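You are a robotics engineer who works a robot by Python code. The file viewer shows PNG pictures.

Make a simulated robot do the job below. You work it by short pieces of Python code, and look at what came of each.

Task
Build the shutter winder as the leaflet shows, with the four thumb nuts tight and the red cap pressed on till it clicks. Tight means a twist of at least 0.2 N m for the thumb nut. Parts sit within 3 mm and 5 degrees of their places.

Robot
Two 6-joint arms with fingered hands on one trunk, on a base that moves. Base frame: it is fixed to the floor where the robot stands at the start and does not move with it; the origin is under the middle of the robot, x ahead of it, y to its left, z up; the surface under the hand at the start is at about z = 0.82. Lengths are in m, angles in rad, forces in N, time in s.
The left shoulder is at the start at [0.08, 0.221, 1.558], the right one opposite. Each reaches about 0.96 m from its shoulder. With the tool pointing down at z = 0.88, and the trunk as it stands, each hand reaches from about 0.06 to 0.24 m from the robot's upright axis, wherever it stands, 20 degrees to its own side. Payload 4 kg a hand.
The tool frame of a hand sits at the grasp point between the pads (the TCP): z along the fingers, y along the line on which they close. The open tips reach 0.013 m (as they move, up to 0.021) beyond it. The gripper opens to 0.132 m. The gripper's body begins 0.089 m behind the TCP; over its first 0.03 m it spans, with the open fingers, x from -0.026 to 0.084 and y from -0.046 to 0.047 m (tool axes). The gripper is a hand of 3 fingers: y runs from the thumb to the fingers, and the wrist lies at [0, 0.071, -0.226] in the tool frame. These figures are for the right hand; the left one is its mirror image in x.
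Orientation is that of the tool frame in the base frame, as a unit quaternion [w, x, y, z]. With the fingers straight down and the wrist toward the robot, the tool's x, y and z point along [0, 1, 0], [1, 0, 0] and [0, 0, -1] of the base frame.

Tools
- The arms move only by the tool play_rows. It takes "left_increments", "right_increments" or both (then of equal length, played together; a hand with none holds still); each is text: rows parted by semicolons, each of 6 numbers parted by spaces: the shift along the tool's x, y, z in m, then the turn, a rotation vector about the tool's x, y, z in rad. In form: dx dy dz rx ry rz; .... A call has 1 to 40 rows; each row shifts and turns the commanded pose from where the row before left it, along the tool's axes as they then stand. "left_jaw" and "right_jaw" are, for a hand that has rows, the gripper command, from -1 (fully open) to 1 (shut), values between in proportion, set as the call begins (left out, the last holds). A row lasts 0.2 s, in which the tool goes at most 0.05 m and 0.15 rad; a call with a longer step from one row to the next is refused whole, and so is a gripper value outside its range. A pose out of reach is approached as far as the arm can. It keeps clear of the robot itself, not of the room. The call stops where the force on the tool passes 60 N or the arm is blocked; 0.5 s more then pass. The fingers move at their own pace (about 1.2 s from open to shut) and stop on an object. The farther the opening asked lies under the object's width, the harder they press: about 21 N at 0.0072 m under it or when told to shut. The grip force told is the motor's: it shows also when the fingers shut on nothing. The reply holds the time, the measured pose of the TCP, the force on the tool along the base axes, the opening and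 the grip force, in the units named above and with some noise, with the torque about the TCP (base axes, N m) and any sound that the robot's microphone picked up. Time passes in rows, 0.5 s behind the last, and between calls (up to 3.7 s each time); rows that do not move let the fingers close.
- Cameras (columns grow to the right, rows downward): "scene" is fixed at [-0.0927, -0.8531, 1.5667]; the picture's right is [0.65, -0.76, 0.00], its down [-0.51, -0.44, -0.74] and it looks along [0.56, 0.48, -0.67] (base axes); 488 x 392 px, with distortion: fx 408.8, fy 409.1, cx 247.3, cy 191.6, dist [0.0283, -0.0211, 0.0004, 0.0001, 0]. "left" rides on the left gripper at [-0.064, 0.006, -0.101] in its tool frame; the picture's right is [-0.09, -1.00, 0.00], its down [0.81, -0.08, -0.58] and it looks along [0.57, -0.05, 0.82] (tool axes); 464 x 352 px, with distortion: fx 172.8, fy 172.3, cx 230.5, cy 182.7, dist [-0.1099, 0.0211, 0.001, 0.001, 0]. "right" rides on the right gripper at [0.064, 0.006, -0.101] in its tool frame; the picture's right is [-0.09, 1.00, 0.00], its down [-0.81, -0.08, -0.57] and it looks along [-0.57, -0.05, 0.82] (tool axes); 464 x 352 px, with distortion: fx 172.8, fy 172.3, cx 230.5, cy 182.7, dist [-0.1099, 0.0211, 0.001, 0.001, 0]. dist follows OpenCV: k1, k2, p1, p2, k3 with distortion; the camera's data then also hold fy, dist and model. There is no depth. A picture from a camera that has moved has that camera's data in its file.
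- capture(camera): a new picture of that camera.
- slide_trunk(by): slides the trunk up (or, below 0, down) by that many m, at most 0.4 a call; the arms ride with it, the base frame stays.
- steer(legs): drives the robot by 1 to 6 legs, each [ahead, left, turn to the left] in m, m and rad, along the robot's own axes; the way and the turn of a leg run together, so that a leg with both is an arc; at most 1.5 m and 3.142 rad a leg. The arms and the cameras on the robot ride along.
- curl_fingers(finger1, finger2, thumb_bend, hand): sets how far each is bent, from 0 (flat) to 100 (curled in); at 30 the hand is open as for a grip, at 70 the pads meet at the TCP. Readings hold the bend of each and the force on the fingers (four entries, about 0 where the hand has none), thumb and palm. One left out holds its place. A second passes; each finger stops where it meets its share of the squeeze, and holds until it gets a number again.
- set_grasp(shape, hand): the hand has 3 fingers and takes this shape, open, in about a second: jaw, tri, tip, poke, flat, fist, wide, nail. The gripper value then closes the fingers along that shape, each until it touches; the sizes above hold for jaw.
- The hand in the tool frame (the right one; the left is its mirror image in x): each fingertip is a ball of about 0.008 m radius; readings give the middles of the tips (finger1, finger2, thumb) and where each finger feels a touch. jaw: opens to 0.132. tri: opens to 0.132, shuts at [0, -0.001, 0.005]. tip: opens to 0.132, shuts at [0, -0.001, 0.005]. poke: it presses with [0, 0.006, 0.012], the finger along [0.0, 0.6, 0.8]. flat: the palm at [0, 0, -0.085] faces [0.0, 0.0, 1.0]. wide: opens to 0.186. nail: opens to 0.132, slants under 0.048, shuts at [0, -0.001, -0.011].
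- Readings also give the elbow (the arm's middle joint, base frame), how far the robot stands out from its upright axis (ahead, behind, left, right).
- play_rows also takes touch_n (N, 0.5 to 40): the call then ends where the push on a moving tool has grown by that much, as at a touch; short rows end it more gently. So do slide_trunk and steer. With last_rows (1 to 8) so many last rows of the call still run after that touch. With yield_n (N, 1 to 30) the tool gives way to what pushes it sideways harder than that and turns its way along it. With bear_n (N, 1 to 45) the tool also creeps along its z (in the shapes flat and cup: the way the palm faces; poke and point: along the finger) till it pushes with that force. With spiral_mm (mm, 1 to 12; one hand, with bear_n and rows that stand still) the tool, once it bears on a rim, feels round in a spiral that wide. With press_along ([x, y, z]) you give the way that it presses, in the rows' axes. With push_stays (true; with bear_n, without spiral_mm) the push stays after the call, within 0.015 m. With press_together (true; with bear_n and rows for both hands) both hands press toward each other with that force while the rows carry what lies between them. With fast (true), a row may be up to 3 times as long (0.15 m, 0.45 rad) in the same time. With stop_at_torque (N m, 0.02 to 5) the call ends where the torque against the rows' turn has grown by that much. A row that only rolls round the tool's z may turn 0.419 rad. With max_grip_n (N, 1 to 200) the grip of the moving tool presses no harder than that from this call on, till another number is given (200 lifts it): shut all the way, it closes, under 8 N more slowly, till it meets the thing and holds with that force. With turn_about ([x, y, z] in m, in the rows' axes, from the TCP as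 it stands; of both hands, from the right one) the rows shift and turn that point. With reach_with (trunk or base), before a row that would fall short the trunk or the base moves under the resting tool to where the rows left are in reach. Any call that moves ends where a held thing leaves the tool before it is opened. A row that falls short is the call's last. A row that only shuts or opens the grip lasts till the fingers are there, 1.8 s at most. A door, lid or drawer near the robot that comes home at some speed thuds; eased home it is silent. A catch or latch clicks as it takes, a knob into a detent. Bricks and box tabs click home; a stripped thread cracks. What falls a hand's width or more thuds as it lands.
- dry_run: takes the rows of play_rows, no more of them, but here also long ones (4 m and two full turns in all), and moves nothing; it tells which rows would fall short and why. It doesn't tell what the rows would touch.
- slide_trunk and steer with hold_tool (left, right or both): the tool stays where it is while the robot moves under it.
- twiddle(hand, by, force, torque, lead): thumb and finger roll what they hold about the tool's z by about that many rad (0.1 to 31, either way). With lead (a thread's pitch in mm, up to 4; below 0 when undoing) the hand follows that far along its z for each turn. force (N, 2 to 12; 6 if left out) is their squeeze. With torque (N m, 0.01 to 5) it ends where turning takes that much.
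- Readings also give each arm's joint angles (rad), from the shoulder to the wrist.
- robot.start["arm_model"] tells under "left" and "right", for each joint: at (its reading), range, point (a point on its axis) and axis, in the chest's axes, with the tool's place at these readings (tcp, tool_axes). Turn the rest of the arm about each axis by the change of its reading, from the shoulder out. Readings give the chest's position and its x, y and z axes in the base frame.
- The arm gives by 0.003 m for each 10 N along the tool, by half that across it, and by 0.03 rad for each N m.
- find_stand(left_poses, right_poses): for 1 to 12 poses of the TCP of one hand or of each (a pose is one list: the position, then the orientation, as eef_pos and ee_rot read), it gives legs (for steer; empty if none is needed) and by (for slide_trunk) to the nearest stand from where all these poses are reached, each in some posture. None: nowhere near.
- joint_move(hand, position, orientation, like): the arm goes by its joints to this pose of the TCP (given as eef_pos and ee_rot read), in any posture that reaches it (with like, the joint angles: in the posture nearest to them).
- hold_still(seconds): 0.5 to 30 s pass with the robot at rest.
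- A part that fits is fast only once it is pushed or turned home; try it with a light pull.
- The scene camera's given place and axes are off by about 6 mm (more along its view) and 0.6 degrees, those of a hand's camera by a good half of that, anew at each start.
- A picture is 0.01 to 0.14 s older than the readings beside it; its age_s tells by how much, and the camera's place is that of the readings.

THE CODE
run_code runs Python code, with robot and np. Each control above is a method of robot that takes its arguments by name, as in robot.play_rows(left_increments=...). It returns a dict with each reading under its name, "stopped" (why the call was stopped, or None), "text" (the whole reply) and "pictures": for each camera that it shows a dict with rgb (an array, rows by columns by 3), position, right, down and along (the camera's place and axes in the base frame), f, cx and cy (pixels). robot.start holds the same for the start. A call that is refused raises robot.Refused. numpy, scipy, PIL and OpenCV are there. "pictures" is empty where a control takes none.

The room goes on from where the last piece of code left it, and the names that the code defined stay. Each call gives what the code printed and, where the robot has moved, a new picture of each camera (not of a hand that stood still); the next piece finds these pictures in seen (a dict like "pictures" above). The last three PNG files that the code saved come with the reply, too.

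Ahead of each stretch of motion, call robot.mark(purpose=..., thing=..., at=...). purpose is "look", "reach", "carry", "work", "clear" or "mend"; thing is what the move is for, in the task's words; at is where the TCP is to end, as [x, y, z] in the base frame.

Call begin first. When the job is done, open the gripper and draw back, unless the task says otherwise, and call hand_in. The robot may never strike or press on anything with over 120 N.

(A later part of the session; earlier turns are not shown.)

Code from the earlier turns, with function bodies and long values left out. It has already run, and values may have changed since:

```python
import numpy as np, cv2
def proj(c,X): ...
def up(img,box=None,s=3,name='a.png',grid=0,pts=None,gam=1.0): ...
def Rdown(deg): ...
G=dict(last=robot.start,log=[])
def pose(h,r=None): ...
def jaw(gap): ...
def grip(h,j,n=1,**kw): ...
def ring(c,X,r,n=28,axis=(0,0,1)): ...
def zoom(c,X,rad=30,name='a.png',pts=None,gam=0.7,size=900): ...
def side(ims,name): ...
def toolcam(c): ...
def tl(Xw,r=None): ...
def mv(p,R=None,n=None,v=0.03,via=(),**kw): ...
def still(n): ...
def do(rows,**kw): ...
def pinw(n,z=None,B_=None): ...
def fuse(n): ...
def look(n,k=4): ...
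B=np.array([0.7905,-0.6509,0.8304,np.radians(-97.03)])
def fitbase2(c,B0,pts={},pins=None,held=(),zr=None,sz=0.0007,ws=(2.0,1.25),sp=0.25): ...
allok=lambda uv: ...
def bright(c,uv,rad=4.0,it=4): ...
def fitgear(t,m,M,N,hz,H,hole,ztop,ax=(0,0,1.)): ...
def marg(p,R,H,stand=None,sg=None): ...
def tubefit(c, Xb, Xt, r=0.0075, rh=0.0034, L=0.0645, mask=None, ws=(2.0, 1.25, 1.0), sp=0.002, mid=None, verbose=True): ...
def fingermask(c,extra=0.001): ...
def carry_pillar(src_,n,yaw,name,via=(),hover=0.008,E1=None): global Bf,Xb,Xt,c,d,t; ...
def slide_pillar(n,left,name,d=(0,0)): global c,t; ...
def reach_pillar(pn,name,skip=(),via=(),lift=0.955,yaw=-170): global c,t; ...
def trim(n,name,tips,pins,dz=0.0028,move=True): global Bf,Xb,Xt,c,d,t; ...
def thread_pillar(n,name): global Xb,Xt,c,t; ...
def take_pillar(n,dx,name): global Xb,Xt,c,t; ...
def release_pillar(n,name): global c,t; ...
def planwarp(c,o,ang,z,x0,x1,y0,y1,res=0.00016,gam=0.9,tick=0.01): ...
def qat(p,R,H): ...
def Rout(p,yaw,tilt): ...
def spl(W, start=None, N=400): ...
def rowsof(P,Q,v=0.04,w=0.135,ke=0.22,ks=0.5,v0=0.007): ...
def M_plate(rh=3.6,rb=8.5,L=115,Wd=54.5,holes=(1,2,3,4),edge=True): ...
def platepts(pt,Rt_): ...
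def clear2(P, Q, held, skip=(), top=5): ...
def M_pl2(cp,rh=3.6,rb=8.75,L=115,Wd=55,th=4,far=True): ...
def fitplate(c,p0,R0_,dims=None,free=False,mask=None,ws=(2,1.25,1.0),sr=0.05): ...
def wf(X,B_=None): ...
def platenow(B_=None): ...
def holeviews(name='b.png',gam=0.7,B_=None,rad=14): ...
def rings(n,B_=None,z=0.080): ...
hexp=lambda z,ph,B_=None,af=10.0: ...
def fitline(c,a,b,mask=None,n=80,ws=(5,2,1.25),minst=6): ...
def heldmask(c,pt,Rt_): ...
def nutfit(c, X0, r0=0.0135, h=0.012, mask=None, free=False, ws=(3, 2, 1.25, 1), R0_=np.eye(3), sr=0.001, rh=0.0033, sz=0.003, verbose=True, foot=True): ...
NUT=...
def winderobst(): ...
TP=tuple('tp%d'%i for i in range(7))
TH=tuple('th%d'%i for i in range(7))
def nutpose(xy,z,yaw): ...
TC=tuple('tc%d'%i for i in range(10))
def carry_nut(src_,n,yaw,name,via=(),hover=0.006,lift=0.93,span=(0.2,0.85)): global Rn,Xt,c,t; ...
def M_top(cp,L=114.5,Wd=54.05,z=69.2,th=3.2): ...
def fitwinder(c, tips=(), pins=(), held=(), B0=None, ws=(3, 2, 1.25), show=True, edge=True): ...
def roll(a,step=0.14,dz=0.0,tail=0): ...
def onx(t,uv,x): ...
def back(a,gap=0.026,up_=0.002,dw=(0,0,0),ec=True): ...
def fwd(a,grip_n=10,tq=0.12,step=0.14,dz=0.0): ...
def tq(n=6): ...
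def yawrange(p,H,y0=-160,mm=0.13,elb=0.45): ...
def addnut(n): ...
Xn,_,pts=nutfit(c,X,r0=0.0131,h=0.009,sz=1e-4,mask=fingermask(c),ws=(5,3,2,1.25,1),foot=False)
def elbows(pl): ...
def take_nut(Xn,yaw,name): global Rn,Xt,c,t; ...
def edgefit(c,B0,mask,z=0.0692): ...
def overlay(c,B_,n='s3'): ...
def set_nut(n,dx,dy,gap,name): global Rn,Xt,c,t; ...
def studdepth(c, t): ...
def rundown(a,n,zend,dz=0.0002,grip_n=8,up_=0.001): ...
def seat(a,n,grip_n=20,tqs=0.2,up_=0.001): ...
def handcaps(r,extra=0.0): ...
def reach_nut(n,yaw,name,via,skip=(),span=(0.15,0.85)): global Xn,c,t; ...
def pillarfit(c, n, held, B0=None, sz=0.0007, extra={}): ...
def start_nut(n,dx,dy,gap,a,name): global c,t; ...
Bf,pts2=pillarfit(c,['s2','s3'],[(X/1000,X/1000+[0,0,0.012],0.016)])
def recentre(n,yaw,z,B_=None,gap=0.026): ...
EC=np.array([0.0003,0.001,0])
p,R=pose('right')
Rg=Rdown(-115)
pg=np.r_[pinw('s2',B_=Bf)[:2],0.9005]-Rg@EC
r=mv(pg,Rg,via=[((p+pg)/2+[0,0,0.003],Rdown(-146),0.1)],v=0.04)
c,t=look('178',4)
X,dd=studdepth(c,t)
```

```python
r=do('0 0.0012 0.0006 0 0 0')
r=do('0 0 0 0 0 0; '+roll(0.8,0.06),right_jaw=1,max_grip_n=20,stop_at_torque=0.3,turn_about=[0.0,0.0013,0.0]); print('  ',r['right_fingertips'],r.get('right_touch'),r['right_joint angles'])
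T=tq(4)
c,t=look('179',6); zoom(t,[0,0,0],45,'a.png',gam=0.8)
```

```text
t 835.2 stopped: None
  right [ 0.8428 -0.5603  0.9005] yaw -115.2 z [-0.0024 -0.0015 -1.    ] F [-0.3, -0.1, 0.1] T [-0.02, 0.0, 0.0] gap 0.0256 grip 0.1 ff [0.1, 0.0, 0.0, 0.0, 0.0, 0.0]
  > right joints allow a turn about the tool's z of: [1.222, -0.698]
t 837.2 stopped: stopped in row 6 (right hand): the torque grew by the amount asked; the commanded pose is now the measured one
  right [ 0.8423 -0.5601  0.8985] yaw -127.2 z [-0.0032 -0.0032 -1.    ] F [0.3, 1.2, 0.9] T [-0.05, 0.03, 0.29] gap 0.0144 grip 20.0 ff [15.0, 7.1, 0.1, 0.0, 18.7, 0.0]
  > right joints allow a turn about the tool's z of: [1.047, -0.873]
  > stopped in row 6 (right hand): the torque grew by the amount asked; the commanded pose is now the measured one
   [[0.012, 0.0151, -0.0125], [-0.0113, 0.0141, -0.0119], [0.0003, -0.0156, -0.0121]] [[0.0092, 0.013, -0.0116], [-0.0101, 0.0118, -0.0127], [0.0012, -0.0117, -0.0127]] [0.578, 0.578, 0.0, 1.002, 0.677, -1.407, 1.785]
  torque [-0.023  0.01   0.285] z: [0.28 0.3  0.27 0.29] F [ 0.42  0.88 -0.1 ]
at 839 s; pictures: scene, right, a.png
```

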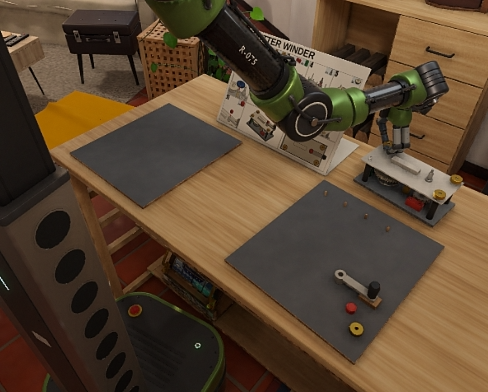

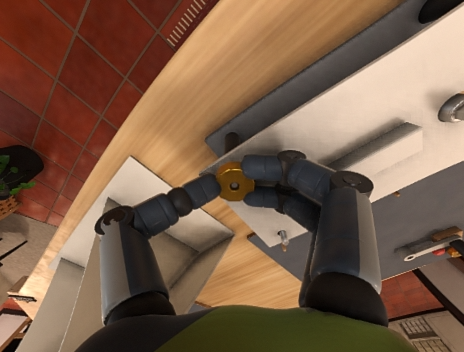

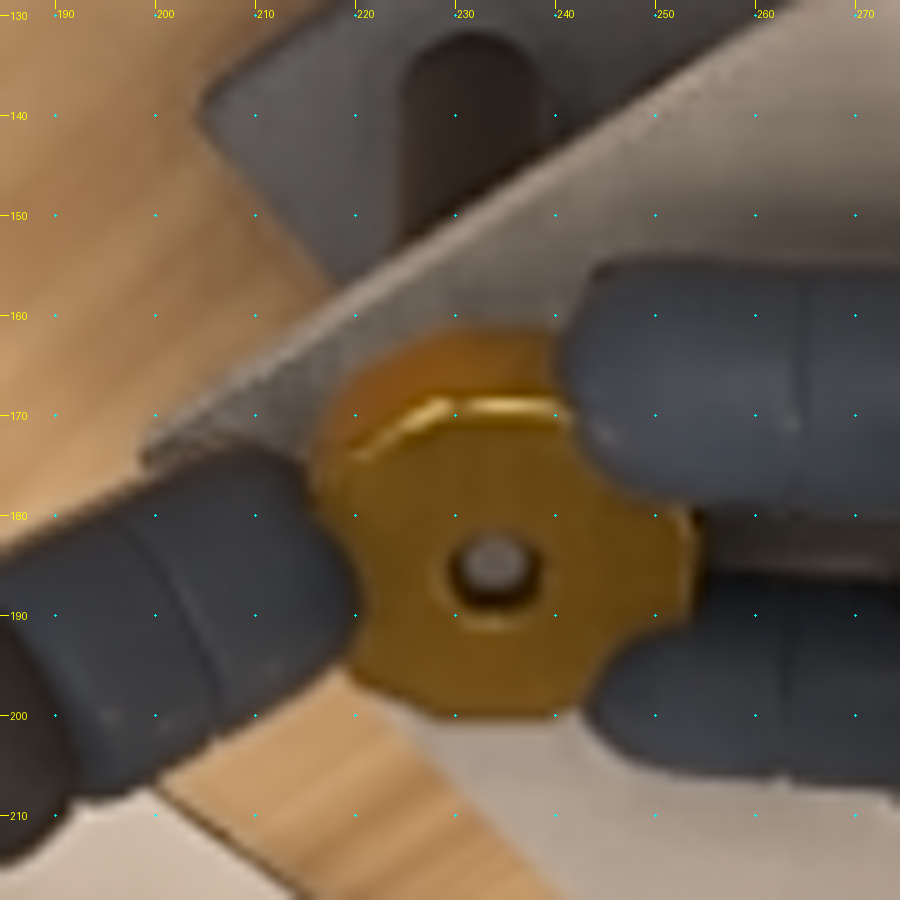

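```python
r=do(roll(0.14,0.028),stop_at_torque=0.08); print('  ',r['right_fingertips'],r.get('right_touch'),r['right_joint angles'])
T=tq(4)
c,t=look('180',6); zoom(t,[0,0,0],45,'a.png',gam=0.8)
```

```text
t 841.2 stopped: None
  right [ 0.8407 -0.5591  0.899 ] yaw -135.3 z [-0.0018  0.0008 -1.    ] F [-1.7, 2.9, 0.4] T [-0.06, -0.04, 0.2] gap 0.015 grip 20.0 ff [15.3, 4.1, 0.0, 0.1, 19.5, 0.0]
  > right joints allow a turn about the tool's z of: [0.873, -1.047]
   [[0.0116, 0.0159, -0.0121], [-0.0122, 0.0127, -0.012], [0.0003, -0.0156, -0.0121]] [[0.0101, 0.0125, -0.0116], [-0.0082, 0.0113, -0.0114], [0.0027, -0.0106, -0.0131]] [0.571, 0.541, 0.0, 1.061, 0.651, -1.333, 1.92]
  torque [-0.062  0.002  0.24 ] z: [0.22 0.23 0.26 0.25] F [-2.28  2.54  0.19]
at 843 s; pictures: scene, right, a.png
```

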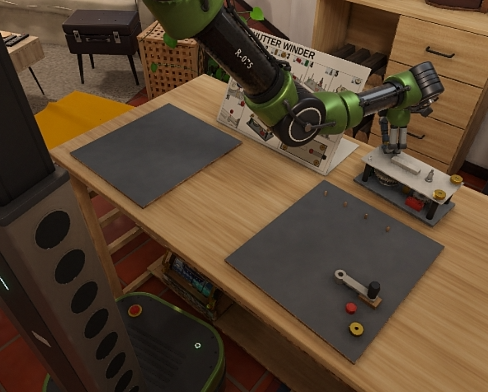

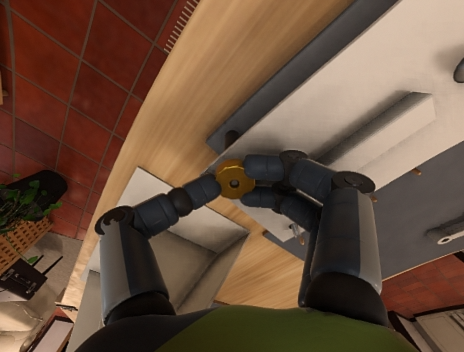

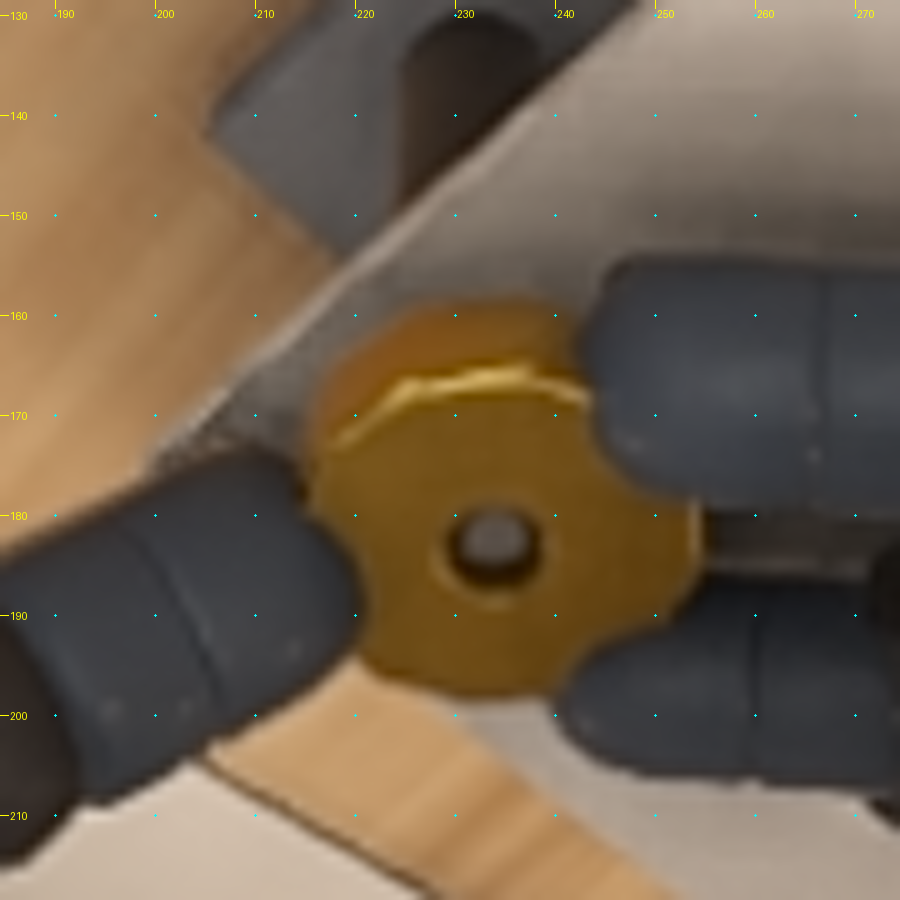

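```python
addnut('s2')
p0=pose('right')[0]
robot.mark(purpose='clear',thing='thumb nut',at=[float(x) for x in p0+[0,0,0.05]])
r=grip('right',jaw(0.034),1); print(r['right_fingertips'],r.get('right_touch'))
G['yaw']=-135; p0=pose('right')[0]
reach_nut('n4',-210,'181',[(p0+[-0.003,0,0.05],0.025),(np.array([0.55,-0.68,0.945]),0.06),(np.r_[NUT['n4']+[0.004,0],0.935],0.03)],skip=TP+TC+TH+('s2','pls2','nuts2'),span=(0.15,0.75))
```

```text
t 844.9 stopped: None
  right [ 0.8418 -0.5598  0.8991] yaw -135.8 z [-0.0021  0.0052 -1.    ] F [0.0, 0.0, -0.3] T [-0.04, -0.01, 0.02] gap 0.0345 grip 0.1 ff [0.0, 0.0, 0.0, 0.0, 0.0, 0.0]
  > right joints allow a turn about the tool's z of: [0.873, -1.047]
[[0.012, 0.0246, -0.0106], [-0.0117, 0.0263, -0.0114], [-0.0005, -0.0266, -0.0118]] None
  clear [('dh', 13.2), ('a1', 13.2), ('dg', 29.6), ('table', 30.1), ('crankknob', 30.4)]
  check right rows 23 minmargin 0.22 endmargin 0.22 maxerr 0.0000 maxdq 0.14 q [ 1.65 -0.17  0.    1.85  0.57 -1.27  2.16]
t 850.6 stopped: None
  right [ 0.3581 -0.756   0.8565] yaw 150.3 z [-0.0012 -0.0099 -1.    ] F [0.0, -0.3, 0.0] T [0.01, 0.02, -0.02] gap 0.034 grip 0.0 ff [0.0, 0.0, 0.1, 0.0, 0.0, 0.0]
  > right joints allow a turn about the tool's z of: [0.698, -1.047]
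  err right [ 1.801 -2.75   1.5  ] mm [-0.5688  0.0685  0.2572] deg
[0.255, -0.3738, 1.0786] [1.66, -0.169, 0.0, 1.859, 0.572, -1.274, 2.143]
  nut top [ 355.9 -751.3  839.6] r,h [13.1  9. ] axis [-0. -0.] n 74 med 0.69
[-2.7647  4.2539 17.2523]
at 851 s; pictures: scene, right, a.png
```

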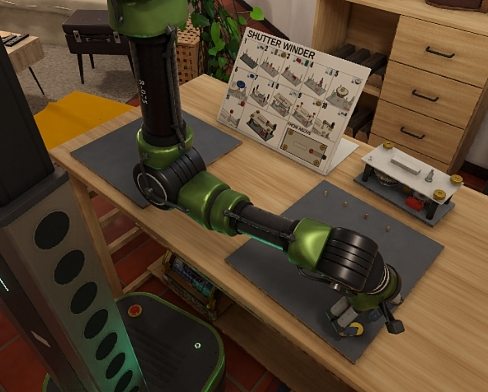

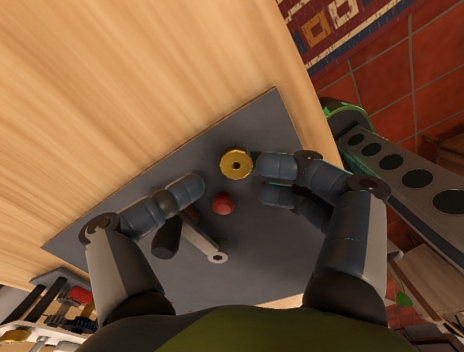

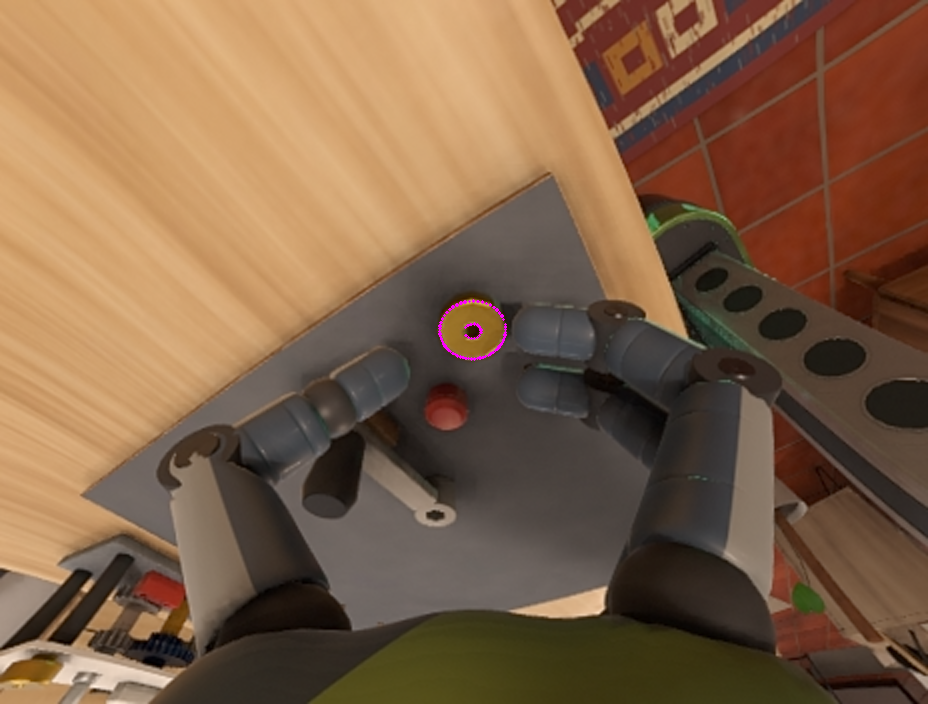

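```python
pg,Rg=nutpose(Xn[:2],0.8315,-210); pg=pg+Rg@[0,0.0006,0]; p=pose('right')[0]
r=mv(pg,Rg,n=5,via=[(np.r_[pg[:2],0.846],Rg,0.006)],right_jaw=jaw(0.038),touch_n=3)
r=do('0 0 0.002 0 0 0; '+still(3),bear_n=2.5); print(r['right_fingertips'],r.get('right_touch'))
c,t=look('182a'); a,_,_=nutfit(t,np.array([-0.0005,0.001,-0.0135]),r0=0.0131,h=0.009,R0_=np.diag([1,-1,-1.]),sr=0.02,mask=fingermask(c,-0.002),foot=False,ws=(5,3,2,1.25,1),sz=0.0005)
if abs(a[0])<0.003 and r['right_eef_pos'][2]<0.829:
    r=do(still(2),right_jaw=1,max_grip_n=7,bear_n=2.5); print(r['right_fingertips'],r.get('right_touch'),r['right_bend'])
    c,t=look('182')
    Xt,Rn,pts=nutfit(t,np.array([-0.0005,0.001,-0.0135]),r0=0.0131,h=0.009,R0_=np.diag([1,-1,-1.]),sr=0.02,mask=fingermask(c,-0.002),foot=False,ws=(4,2,1.25,1),sz=0.0005)
zoom(t,[0,0,-0.01],45,'a.png')
```

```text
check right rows 5 minmargin 0.22 endmargin 0.22 maxerr 0.0000 maxdq 0.03 q [ 1.65 -0.17  0.    1.79  0.58 -1.21  2.12]
t 852.3 stopped: None
  right [ 0.3578 -0.7513  0.8307] yaw 149.7 z [-0.002   0.0035 -1.    ] F [-0.1, 1.1, 0.6] T [0.01, 0.01, 0.01] gap 0.037 grip 0.1 ff [0.0, 0.0, 0.1, 0.1, 0.1, 0.0]
  > right joints allow a turn about the tool's z of: [0.698, -1.222]
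  err right [ 1.1442  0.409  -0.8   ] mm [ 0.1985  0.1146 -0.2544] deg
t 853.4 stopped: None
  right [ 0.3563 -0.7513  0.826 ] yaw 149.8 z [ 0.0027 -0.0007 -1.    ] F [0.7, -1.0, 3.2] T [-0.04, -0.12, -0.03] gap 0.0375 grip 0.1 ff [0.1, 0.1, 0.0, 0.0, 3.0, 0.0]
  > right joints allow a turn about the tool's z of: [0.698, -1.222]
[[0.0126, 0.0271, -0.01], [-0.0121, 0.0272, -0.0096], [-0.0006, -0.0279, -0.0128]] [None, None, [0.0004, -0.0288, -0.0009]]
  nut top [  0.5   1.2 -12.9] r,h [13.1  9. ] axis [ 1.2 -0.5] n 75 med 0.57
t 855.1 stopped: None
  right [ 0.3566 -0.7524  0.8263] yaw 149.8 z [ 0.0017  0.001  -1.    ] F [1.4, -0.9, 0.8] T [-0.03, -0.01, -0.01] gap 0.0175 grip 7.1 ff [4.2, 2.5, 0.0, 0.1, 7.8, 0.0]
  > right joints allow a turn about the tool's z of: [0.698, -1.222]
[[0.0114, 0.0166, -0.0104], [-0.012, 0.0145, -0.0115], [-0.0009, -0.0187, -0.0109]] [[0.0071, 0.0111, -0.0107], [-0.0071, 0.0093, -0.0106], [0.0017, -0.0128, -0.0118]] [71.0, 72.0, 48.0]
  nut top [  0.1  -0.  -13.6] r,h [13.1  9. ] axis [1.1 0.3] n 55 med 0.62
at 855 s; pictures: scene, right, a.png
```

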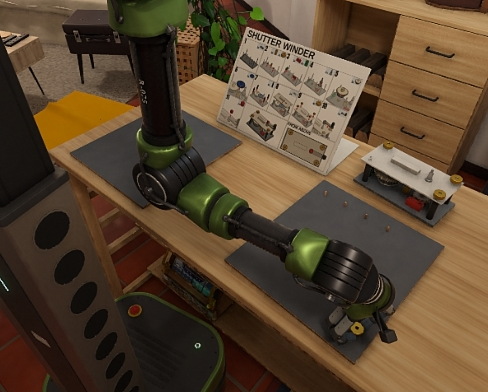

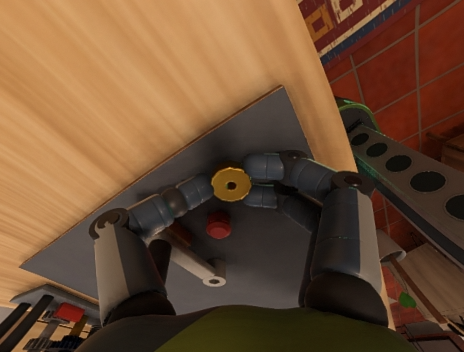

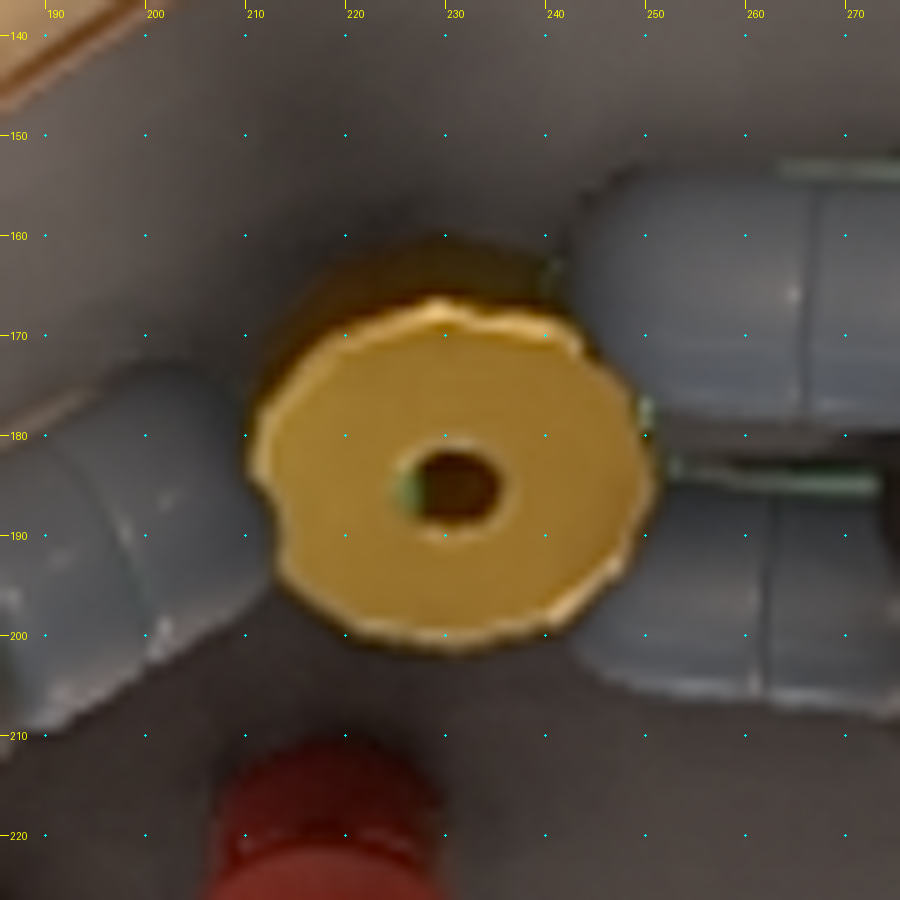

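```python
carry_nut('n4','s1',-96,'183',via=[(np.array([0.56,-0.65,0.94]),0.06),(np.array([0.735,-0.565,0.938]),0.02)],lift=0.93,span=(0.3,0.95),hover=0.006)
Xt,Rn,pts=nutfit(t,np.array([0,0.0005,-0.0135]),r0=0.0131,h=0.009,R0_=np.diag([1,-1,-1.]),sr=0.05,mask=fingermask(c,-0.002),foot=False,ws=(3,2,1.25,1),sz=0.0003)
up(c,(150,95,320,265),6,'b.png',pts=np.vstack([overlay(c,B),ring(c,pinw('s1',0.0692),0.00375,16)]),gam=0.7,grid=10)
print(tl(pinw('s1'))*1000,G['last']['right_joint angles'])
```

```text
clear [('table', -3.5), ('tp0', 13.9), ('tc0', 13.9), ('tc6', 13.9), ('th0', 16.9)]
  check right rows 27 minmargin 0.05 endmargin 0.14 maxerr 0.0000 maxdq 0.11 q [ 0.62  0.46  0.    1.23  0.69 -1.87  1.41]
t 861.7 stopped: None
  right [ 0.7623 -0.5506  0.9163] yaw -96.1 z [ 0.0041  0.0018 -1.    ] F [-0.2, 0.0, 0.3] T [0.03, -0.01, 0.02] gap 0.0174 grip 7.4 ff [4.1, 2.8, 0.0, 0.1, 6.5, 0.1]
  > right joints allow a turn about the tool's z of: [1.571, -0.175]
  err right [0.0109 1.1077 0.1568] mm [ 0.1024 -0.2348 -0.0737] deg
[[0.0114, 0.0166, -0.0104], [-0.012, 0.0145, -0.0115], [-0.0009, -0.0187, -0.0109]] [[0.0075, 0.0122, -0.0114], [-0.0067, 0.0086, -0.0106], [0.0002, -0.0128, -0.0115]]
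  nut top [  0.2   0.1 -13.1] r,h [13.25 10.  ] axis [-0.6  0.9] n 45 med 0.61
  nut top [  0.4   0.1 -13.4] r,h [13.1  9. ] axis [-0.2  0.7] n 57 med 0.6
[0.092  1.002  5.8664] [0.618, 0.44, 0.0, 1.276, 0.7, -1.88, 1.417]
at 862 s; pictures: scene, right, a.png, b.png
```

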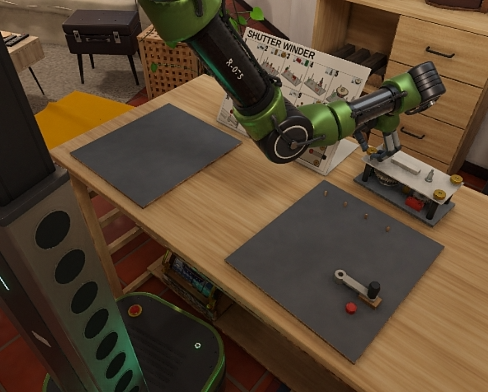

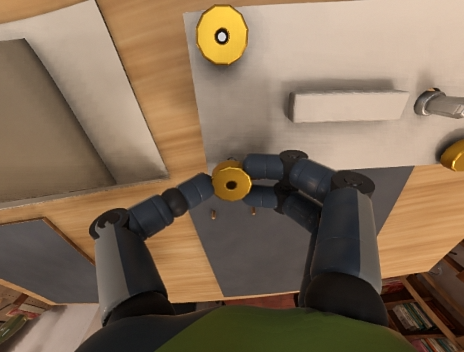

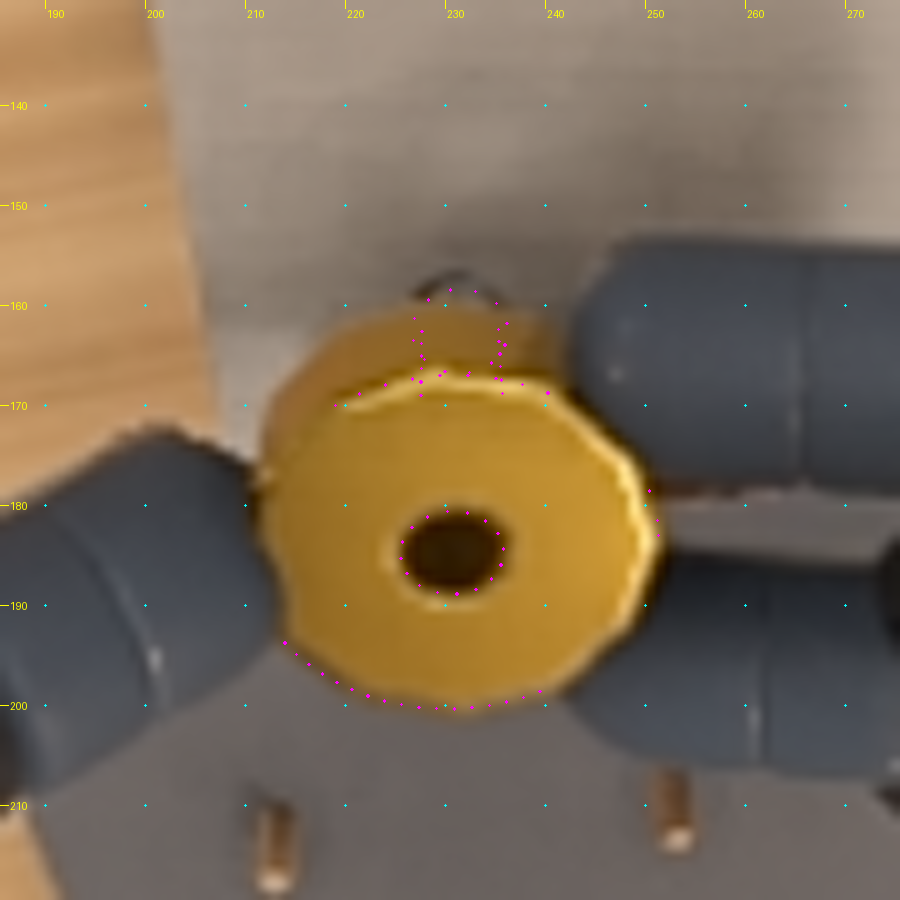

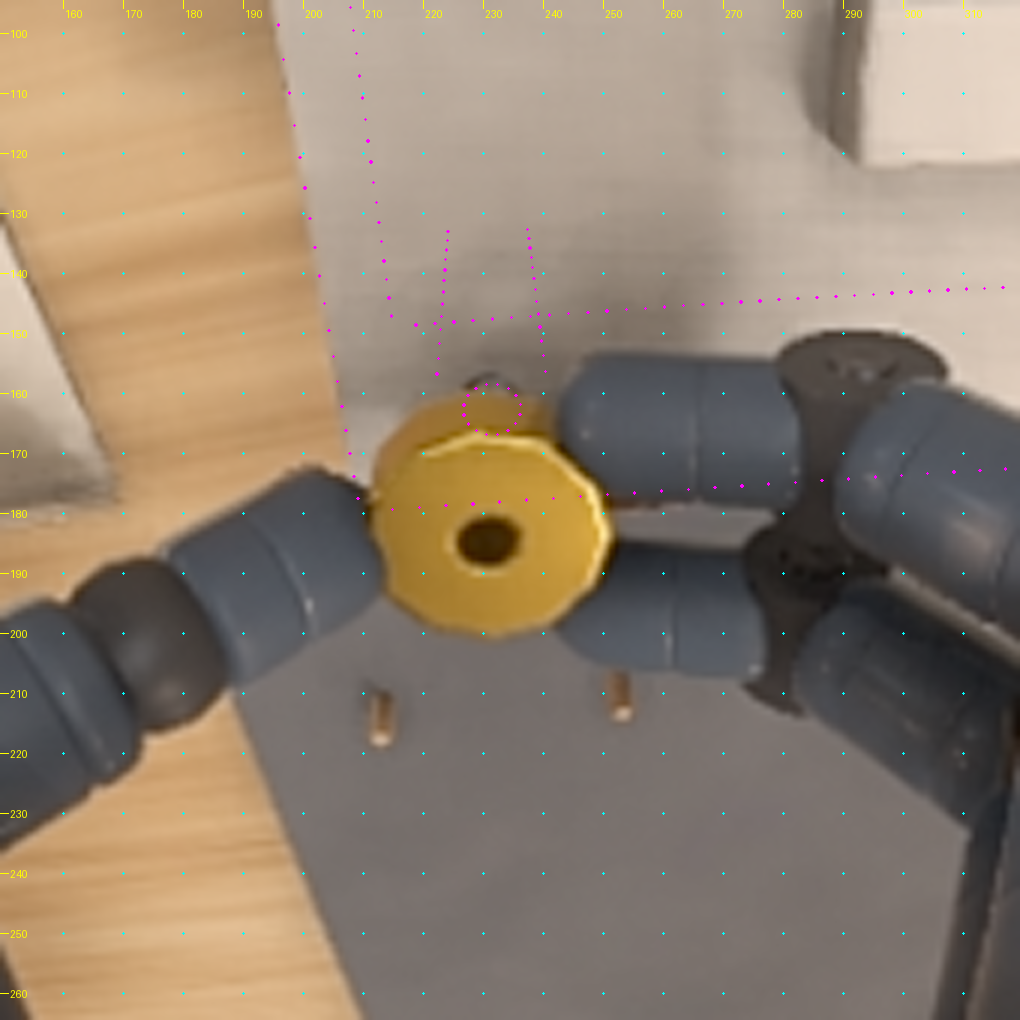

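```python
u2=bright(c,proj(c,pinw('s2')),4.5); Bf=fitbase2(c,B,{'s2':u2},sz=0.0003); print(u2,wf(Bf[:3])); s_=tl(pinw('s1',B_=Bf)); print(s_*1000)
d=s_[:2]-(Xt[:2]+[0.0001,-0.0001]); print('shift',d*1000); assert np.linalg.norm(d)<0.002
EC=np.array([0.0002,0.0005,0])
start_nut('s1',d[0],d[1],s_[2],1.45,'184')
```

```text
base [ 0.7902 -0.6514  0.8304] -97.03 d [-0.3 -0.5 -0. ] sd [0.29 0.2  0.3 ] n 0 res [[-0.0, -0.0]]
[221.4239  36.3203] [ 0.55 -0.2  -0.  ]
[-0.1193  1.5524  5.8654]
shift [-0.5928  1.5356]
t 863.8 stopped: None
  right [ 0.7613 -0.5511  0.9054] yaw -96.1 z [ 0.0041  0.0018 -1.    ] F [1.4, -0.3, -0.5] T [0.0, 0.02, 0.04] gap 0.0174 grip 7.2 ff [4.7, 2.3, 0.0, 0.1, 6.8, 0.1]
  > right joints allow a turn about the tool's z of: [1.571, -0.175]
[[0.0114, 0.0166, -0.0104], [-0.012, 0.0145, -0.0115], [-0.0009, -0.0187, -0.0109]] [[0.0069, 0.012, -0.0109], [-0.0067, 0.0091, -0.0108], [-0.0002, -0.0125, -0.0122]] down 10.867521464209773
[ -0.5   0.1 -12.2] -3.7
t 866.7 stopped: None
  right [ 0.7616 -0.5502  0.9003] yaw -179.2 z [ 0.0028  0.     -1.    ] F [3.7, 3.6, 2.1] T [-0.03, 0.02, -0.01] gap 0.0174 grip 6.7 ff [3.5, 3.6, 0.0, 0.0, 9.2, 0.0]
  > right joints allow a turn about the tool's z of: [0.175, -1.745]
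[[0.0114, 0.0166, -0.0104], [-0.0118, 0.013, -0.0118], [0.0001, -0.0199, -0.0123]] [[0.0069, 0.0111, -0.0097], [-0.0079, 0.0078, -0.012], [0.0009, -0.0137, -0.0123]] [0.539, 0.199, 0.0, 1.578, 0.255, -1.121, 2.754]
(array([ -1. ,  -0.7, -12.2]), -1.4)
stud in hand [ 1.492  -0.8825 -9.5033]
at 867 s; pictures: scene, right, a.png
```

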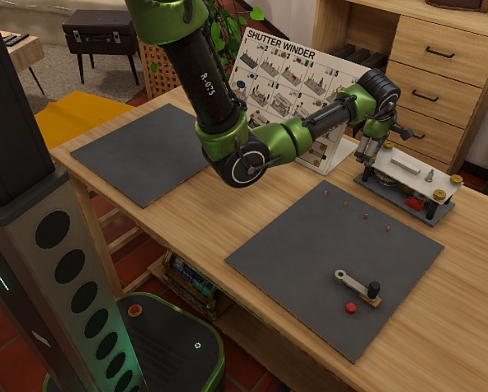

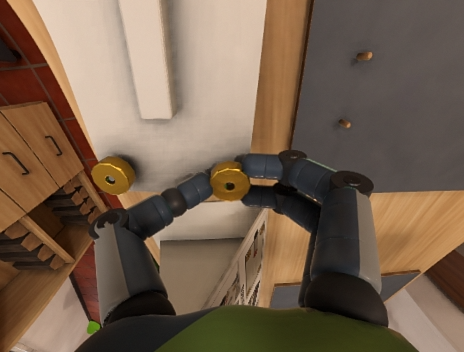

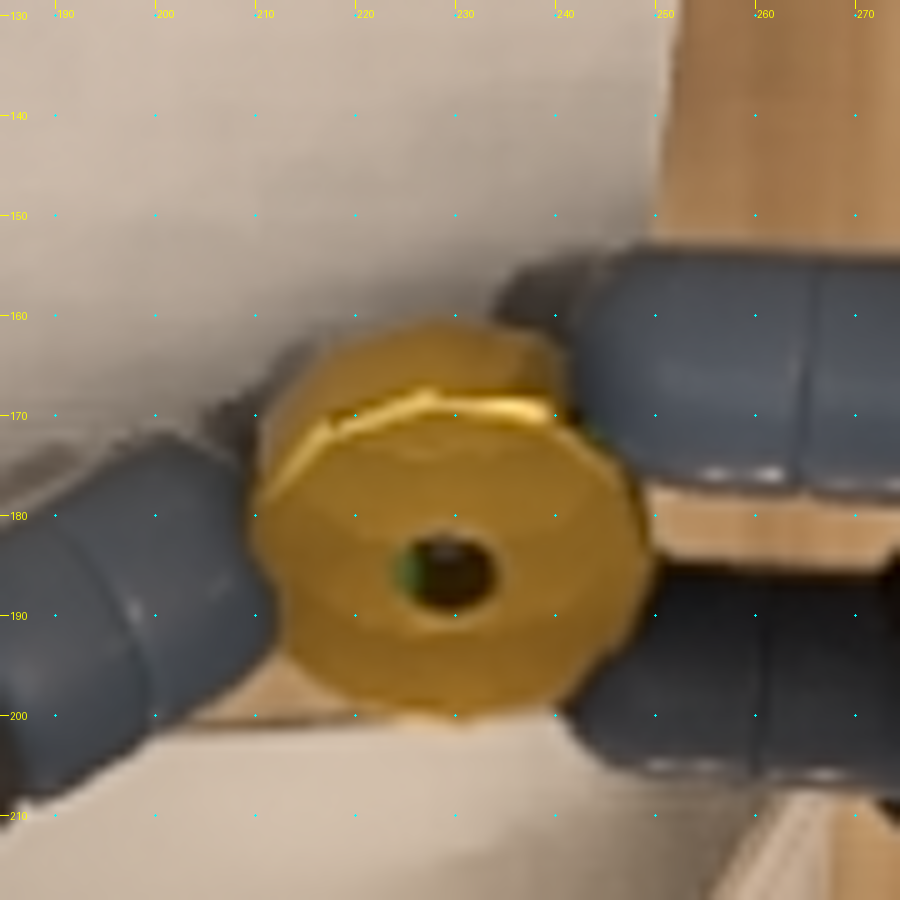

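```python
EC=np.array([0.0,0.001,0])
r=do('0 0 -0.001 0 0 0; 0 0 0 0 0 0',right_jaw=jaw(0.026)); print(r['right_fingertips'],r.get('right_touch'))
p,R=pose('right'); Rg=Rdown(-96); pg=np.r_[pinw('s1',B_=Bf)[:2],0.9018]-Rg@EC
r=mv(pg,Rg,via=[((p+pg)/2+[0,0,0.002],Rdown(-137),0.1)],v=0.042)
c,t=look('185',4); X,dd=studdepth(c,t); print(X,dd,tl(pinw('s1',B_=Bf))*1000)
r=fwd(1.45,grip_n=8,tq=0.13)
if not r['stopped']: r=rundown(1.45,5,0.9008,dz=0.00015,up_=0.0015)
c,t=look('186',6); X,dd=studdepth(c,t); print(X,dd); zoom(t,[0,0,0],45,'a.png',gam=0.8)
```

```text
t 867.8 stopped: None
  right [ 0.76   -0.5521  0.9007] yaw -179.0 z [-0.0014  0.0014 -1.    ] F [0.7, -0.3, -0.2] T [0.01, 0.02, 0.01] gap 0.0254 grip 0.0 ff [0.1, 0.1, 0.0, 0.0, 0.6, 0.1]
  > right joints allow a turn about the tool's z of: [0.175, -1.745]
[[0.0117, 0.0211, -0.0107], [-0.0119, 0.0194, -0.0111], [0.0, -0.0236, -0.0116]] [None, None, [0.0012, -0.0142, -0.0117]]
  check right rows 14 minmargin 0.17 endmargin 0.17 maxerr 0.0000 maxdq 0.14 q [ 0.62  0.46  0.    1.2   0.69 -1.84  1.38]
t 871.1 stopped: None
  right [ 0.7623 -0.551   0.9008] yaw -96.1 z [ 0.0019 -0.0021 -1.    ] F [-0.5, 0.0, 0.4] T [0.02, -0.01, -0.03] gap 0.0251 grip 0.1 ff [0.0, 0.0, 0.1, 0.1, 0.0, 0.1]
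  > right joints allow a turn about the tool's z of: [1.571, -0.349]
  err right [ 0.0356  0.2493 -1.    ] mm [-0.1204 -0.1084 -0.0737] deg
[ -1.5   0.5 -13.2] -1.3 [-0.819   0.5181 -9.239 ]
t 874.4 stopped: None
  right [ 0.7639 -0.5526  0.9008] yaw -178.9 z [ 0.0042  0.0043 -1.    ] F [-1.4, 0.6, -0.4] T [-0.01, 0.04, 0.05] gap 0.0185 grip 8.4 ff [4.2, 4.0, 0.0, 0.0, 6.9, 0.0]
  > right joints allow a turn about the tool's z of: [0.175, -1.745]
   [[0.0118, 0.018, -0.0118], [-0.0122, 0.0159, -0.0109], [0.0, -0.0183, -0.0118]] [[0.0075, 0.0129, -0.0116], [-0.0078, 0.012, -0.0113], [0.0014, -0.0118, -0.0123]]
0 back [0.7613, -0.5503, 0.9012] -96 F [-0.4, 0.5, 0.2] | fwd [0.7635, -0.5512, 0.9007] -179 F [2.6, 1.5, 1.3] Tz -0.01 gap 0.0187  
1 back [0.7617, -0.5523, 0.9013] -96 F [-0.9, 0.0, -0.3] | fwd [0.7631, -0.5516, 0.9009] -179 F [-0.5, 1.6, -0.2] Tz 0.02 gap 0.0176  
2 back [0.7626, -0.5525, 0.9016] -96 F [0.0, 0.6, 0.1] | fwd [0.7642, -0.5521, 0.9013] -179 F [-0.6, -1.1, 0.2] Tz 0.03 gap 0.0174  
3 back [0.7626, -0.5505, 0.9024] -96 F [0.4, 0.3, -0.4] | fwd [0.7632, -0.5528, 0.9013] -179 F [-1.4, -1.7, 1.0] Tz 0.05 gap 0.0173  
4 back [0.7622, -0.552, 0.9008] -96 F [-0.3, 0.0, -0.2] | fwd [0.7636, -0.5511, 0.9015] -179 F [-0.6, 0.2, -0.8] Tz 0.05 gap 0.018  
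[ -2.7   1.4 -11.1] 0.2
at 907 s; pictures: scene, a.png
```

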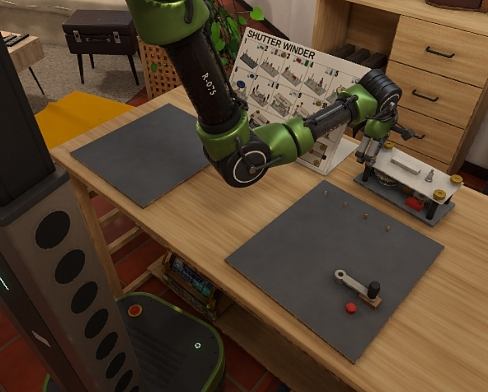

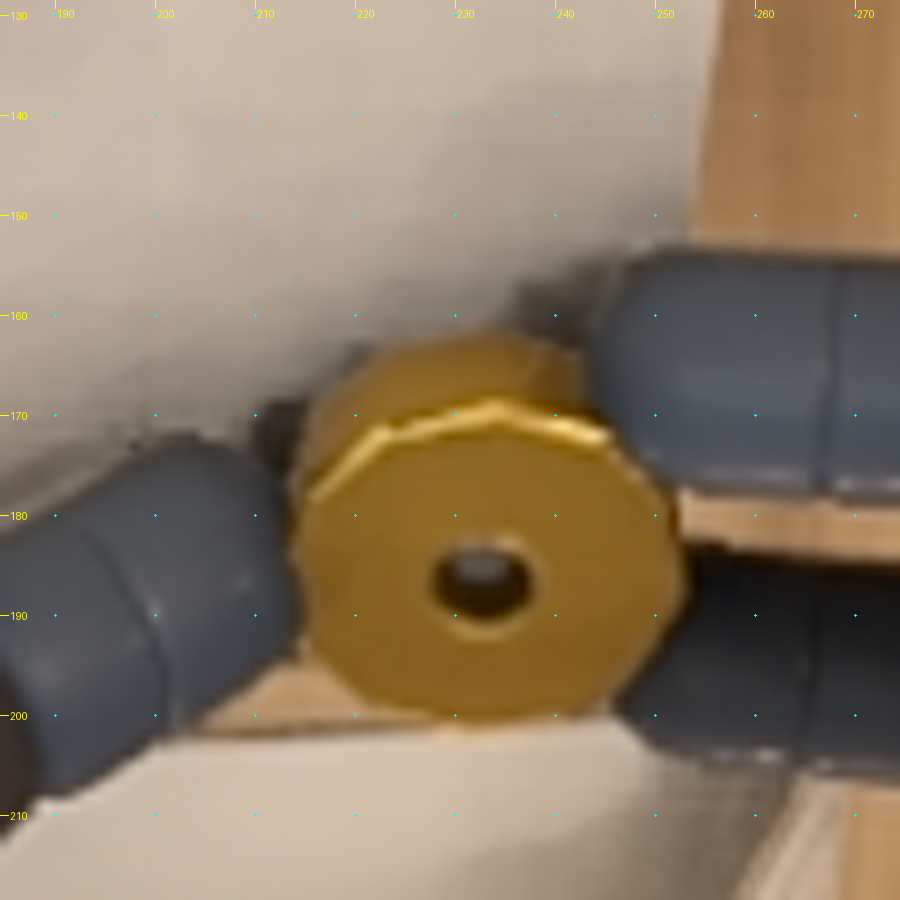

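```python
r=rundown(1.45,6,0.9003,dz=0.00018,up_=0.0015)
c,t=look('187',6); X,dd=studdepth(c,t); print(X,dd)
if not r['stopped']: r=seat(1.45,3,up_=0.0015)
c,t=look('188',6); X,dd=studdepth(c,t); print(X,dd); zoom(t,[0,0,0],45,'a.png',gam=0.8)
```

```text
0 back [0.7636, -0.5513, 0.9026] -96 F [0.0, 0.2, 0.5] | fwd [0.7639, -0.5525, 0.9003] -179 F [-2.2, -1.2, 0.8] Tz 0.01 gap 0.0186  
1 back [0.7623, -0.5507, 0.9011] -96 F [-0.3, -0.1, -1.1] | fwd [0.7637, -0.5517, 0.8993] -179 F [-0.6, 0.9, -0.2] Tz 0.04 gap 0.0168  
2 back [0.7621, -0.5514, 0.901] -96 F [-0.2, 0.6, 0.0] | fwd [0.7638, -0.5531, 0.9] -179 F [-2.1, 0.6, 0.4] Tz 0.0 gap 0.0171  
3 back [0.7622, -0.5511, 0.9018] -96 F [-0.5, 0.1, 0.2] | fwd [0.764, -0.5536, 0.9015] -179 F [-0.2, -0.6, 0.4] Tz 0.04 gap 0.0182  
4 back [0.7628, -0.5529, 0.9001] -96 F [0.0, 0.4, -0.7] | fwd [0.7632, -0.5532, 0.9002] -179 F [-1.9, -1.2, 0.0] Tz 0.04 gap 0.0182  
5 back [0.7628, -0.5511, 0.9025] -96 F [0.4, 0.3, -0.1] | fwd [0.7636, -0.553, 0.9017] -179 F [-2.0, 1.7, -0.3] Tz 0.04 gap 0.0181  
[ -2.8   1.5 -10.2] 1.3
0 back [0.7637, -0.5516, 0.8998] -96 F [-0.4, -1.0, 0.2] | fwd [0.7634, -0.5537, 0.8994] -179 F [-0.5, -1.0, -0.3] Tz 0.08 gap 0.0168 19.9  
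1 back [0.7615, -0.5522, 0.9004] -96 F [0.6, 0.1, -0.2] | fwd [0.7646, -0.5518, 0.9002] -130 F [2.1, -1.5, 0.6] Tz -0.01 gap 0.0185 19.7  stopped in row 7 (right hand): the torque grew by the amount asked; the commanded pose is now the measured one
[[0.0121, 0.0139, -0.0127], [-0.0124, 0.0154, -0.0107], [0.0006, -0.0183, -0.0137]] [[0.0075, 0.011, -0.0117], [-0.0099, 0.0127, -0.011], [-0.0018, -0.0119, -0.0129]]
[ -4.6   0.9 -11.3] 1.2
at 958 s; pictures: scene, right, a.png
```

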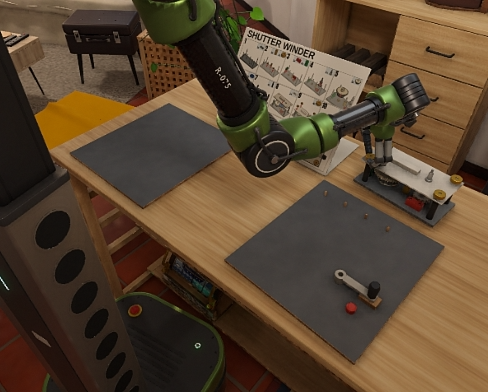

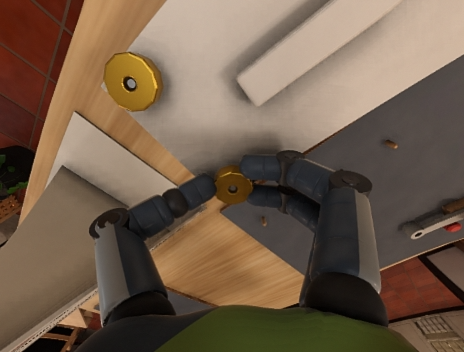

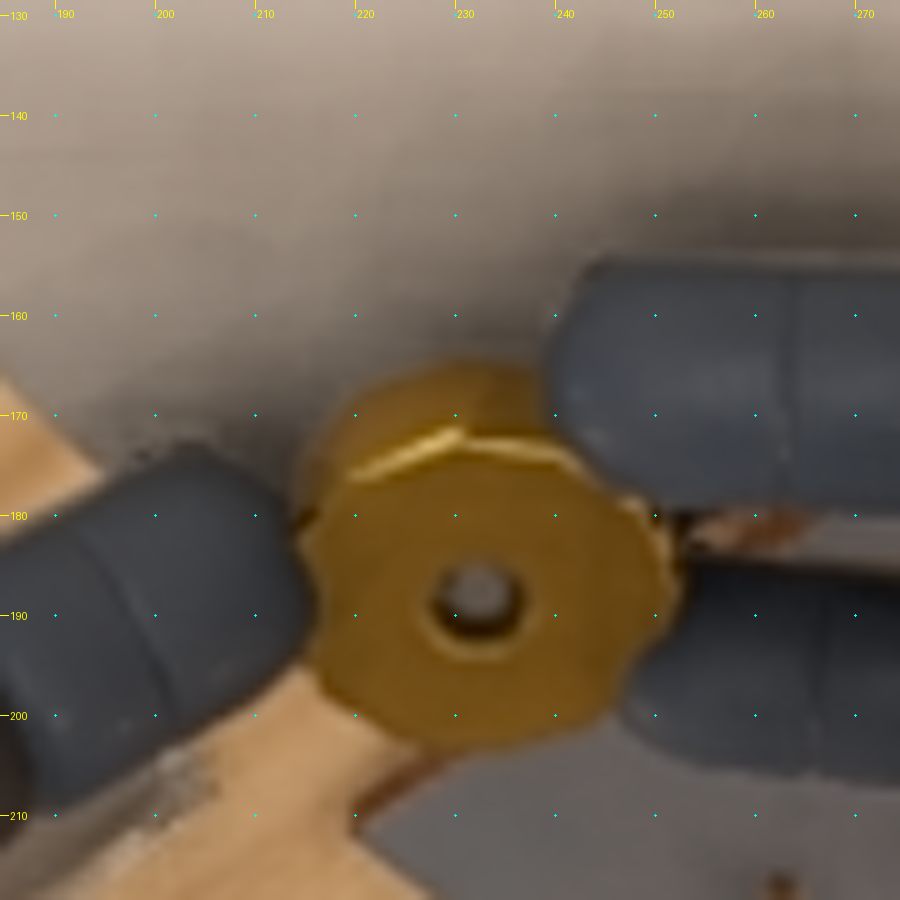

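```python
r=do('0 0 0 0 0 0; -0.0016 0 0 0 0 0; 0 0 0 0 0 0',right_jaw=jaw(0.025))
c,t=look('189',4); X,dd=studdepth(c,t); print(X,dd,proj(t,X/1000))
r=do('0 0 0 0 0 0; '+roll(0.8,0.04),right_jaw=1,max_grip_n=20,stop_at_torque=0.3,turn_about=[-0.0005,0.001,0.0]); print('  ',r['right_fingertips'],r.get('right_touch'),r['right_joint angles'])
T=tq(4)
c,t=look('190',6); side([zoom(toolcam(fuse('189R')),[0,0,-0.008],30,None,gam=0.8,size=660),zoom(t,[0,0,-0.008],30,None,gam=0.8,size=660)],'a.png')
```

```text
t 959.4 stopped: None
  right [ 0.7631 -0.5518  0.9002] yaw -129.4 z [ 0.0007  0.0019 -1.    ] F [0.9, -0.1, -0.3] T [0.03, 0.02, 0.01] gap 0.0249 grip 0.1 ff [0.7, 0.0, 0.0, 0.0, 0.5, 0.1]
  > right joints allow a turn about the tool's z of: [1.047, -0.873]
[ -0.9   0.7 -11.8] 1.4 [231.7324 184.9799]
t 966.3 stopped: stopped in row 19 (right hand): the torque grew by the amount asked; the commanded pose is now the measured one
  right [ 0.7637 -0.5522  0.9   ] yaw -167.7 z [ 0.001   0.0044 -1.    ] F [2.4, -2.6, 0.7] T [0.06, 0.07, 0.23] gap 0.0179 grip 20.2 ff [13.4, 9.6, 0.0, 0.0, 17.9, 0.0]
  > right joints allow a turn about the tool's z of: [0.349, -1.571]
  > stopped in row 19 (right hand): the torque grew by the amount asked; the commanded pose is now the measured one
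   [[0.0127, 0.014, -0.0119], [-0.0111, 0.0149, -0.0113], [0.0, -0.0172, -0.0132]] [[0.008, 0.0103, -0.0121], [-0.008, 0.0112, -0.0108], [-0.0004, -0.0123, -0.0131]] [0.567, 0.222, 0.0, 1.541, 0.4, -1.183, 2.513]
  torque [0.027 0.022 0.225] z: [0.23 0.24 0.22 0.21] F [ 1.73 -1.88 -0.03]
at 968 s; pictures: scene, right, a.png
```

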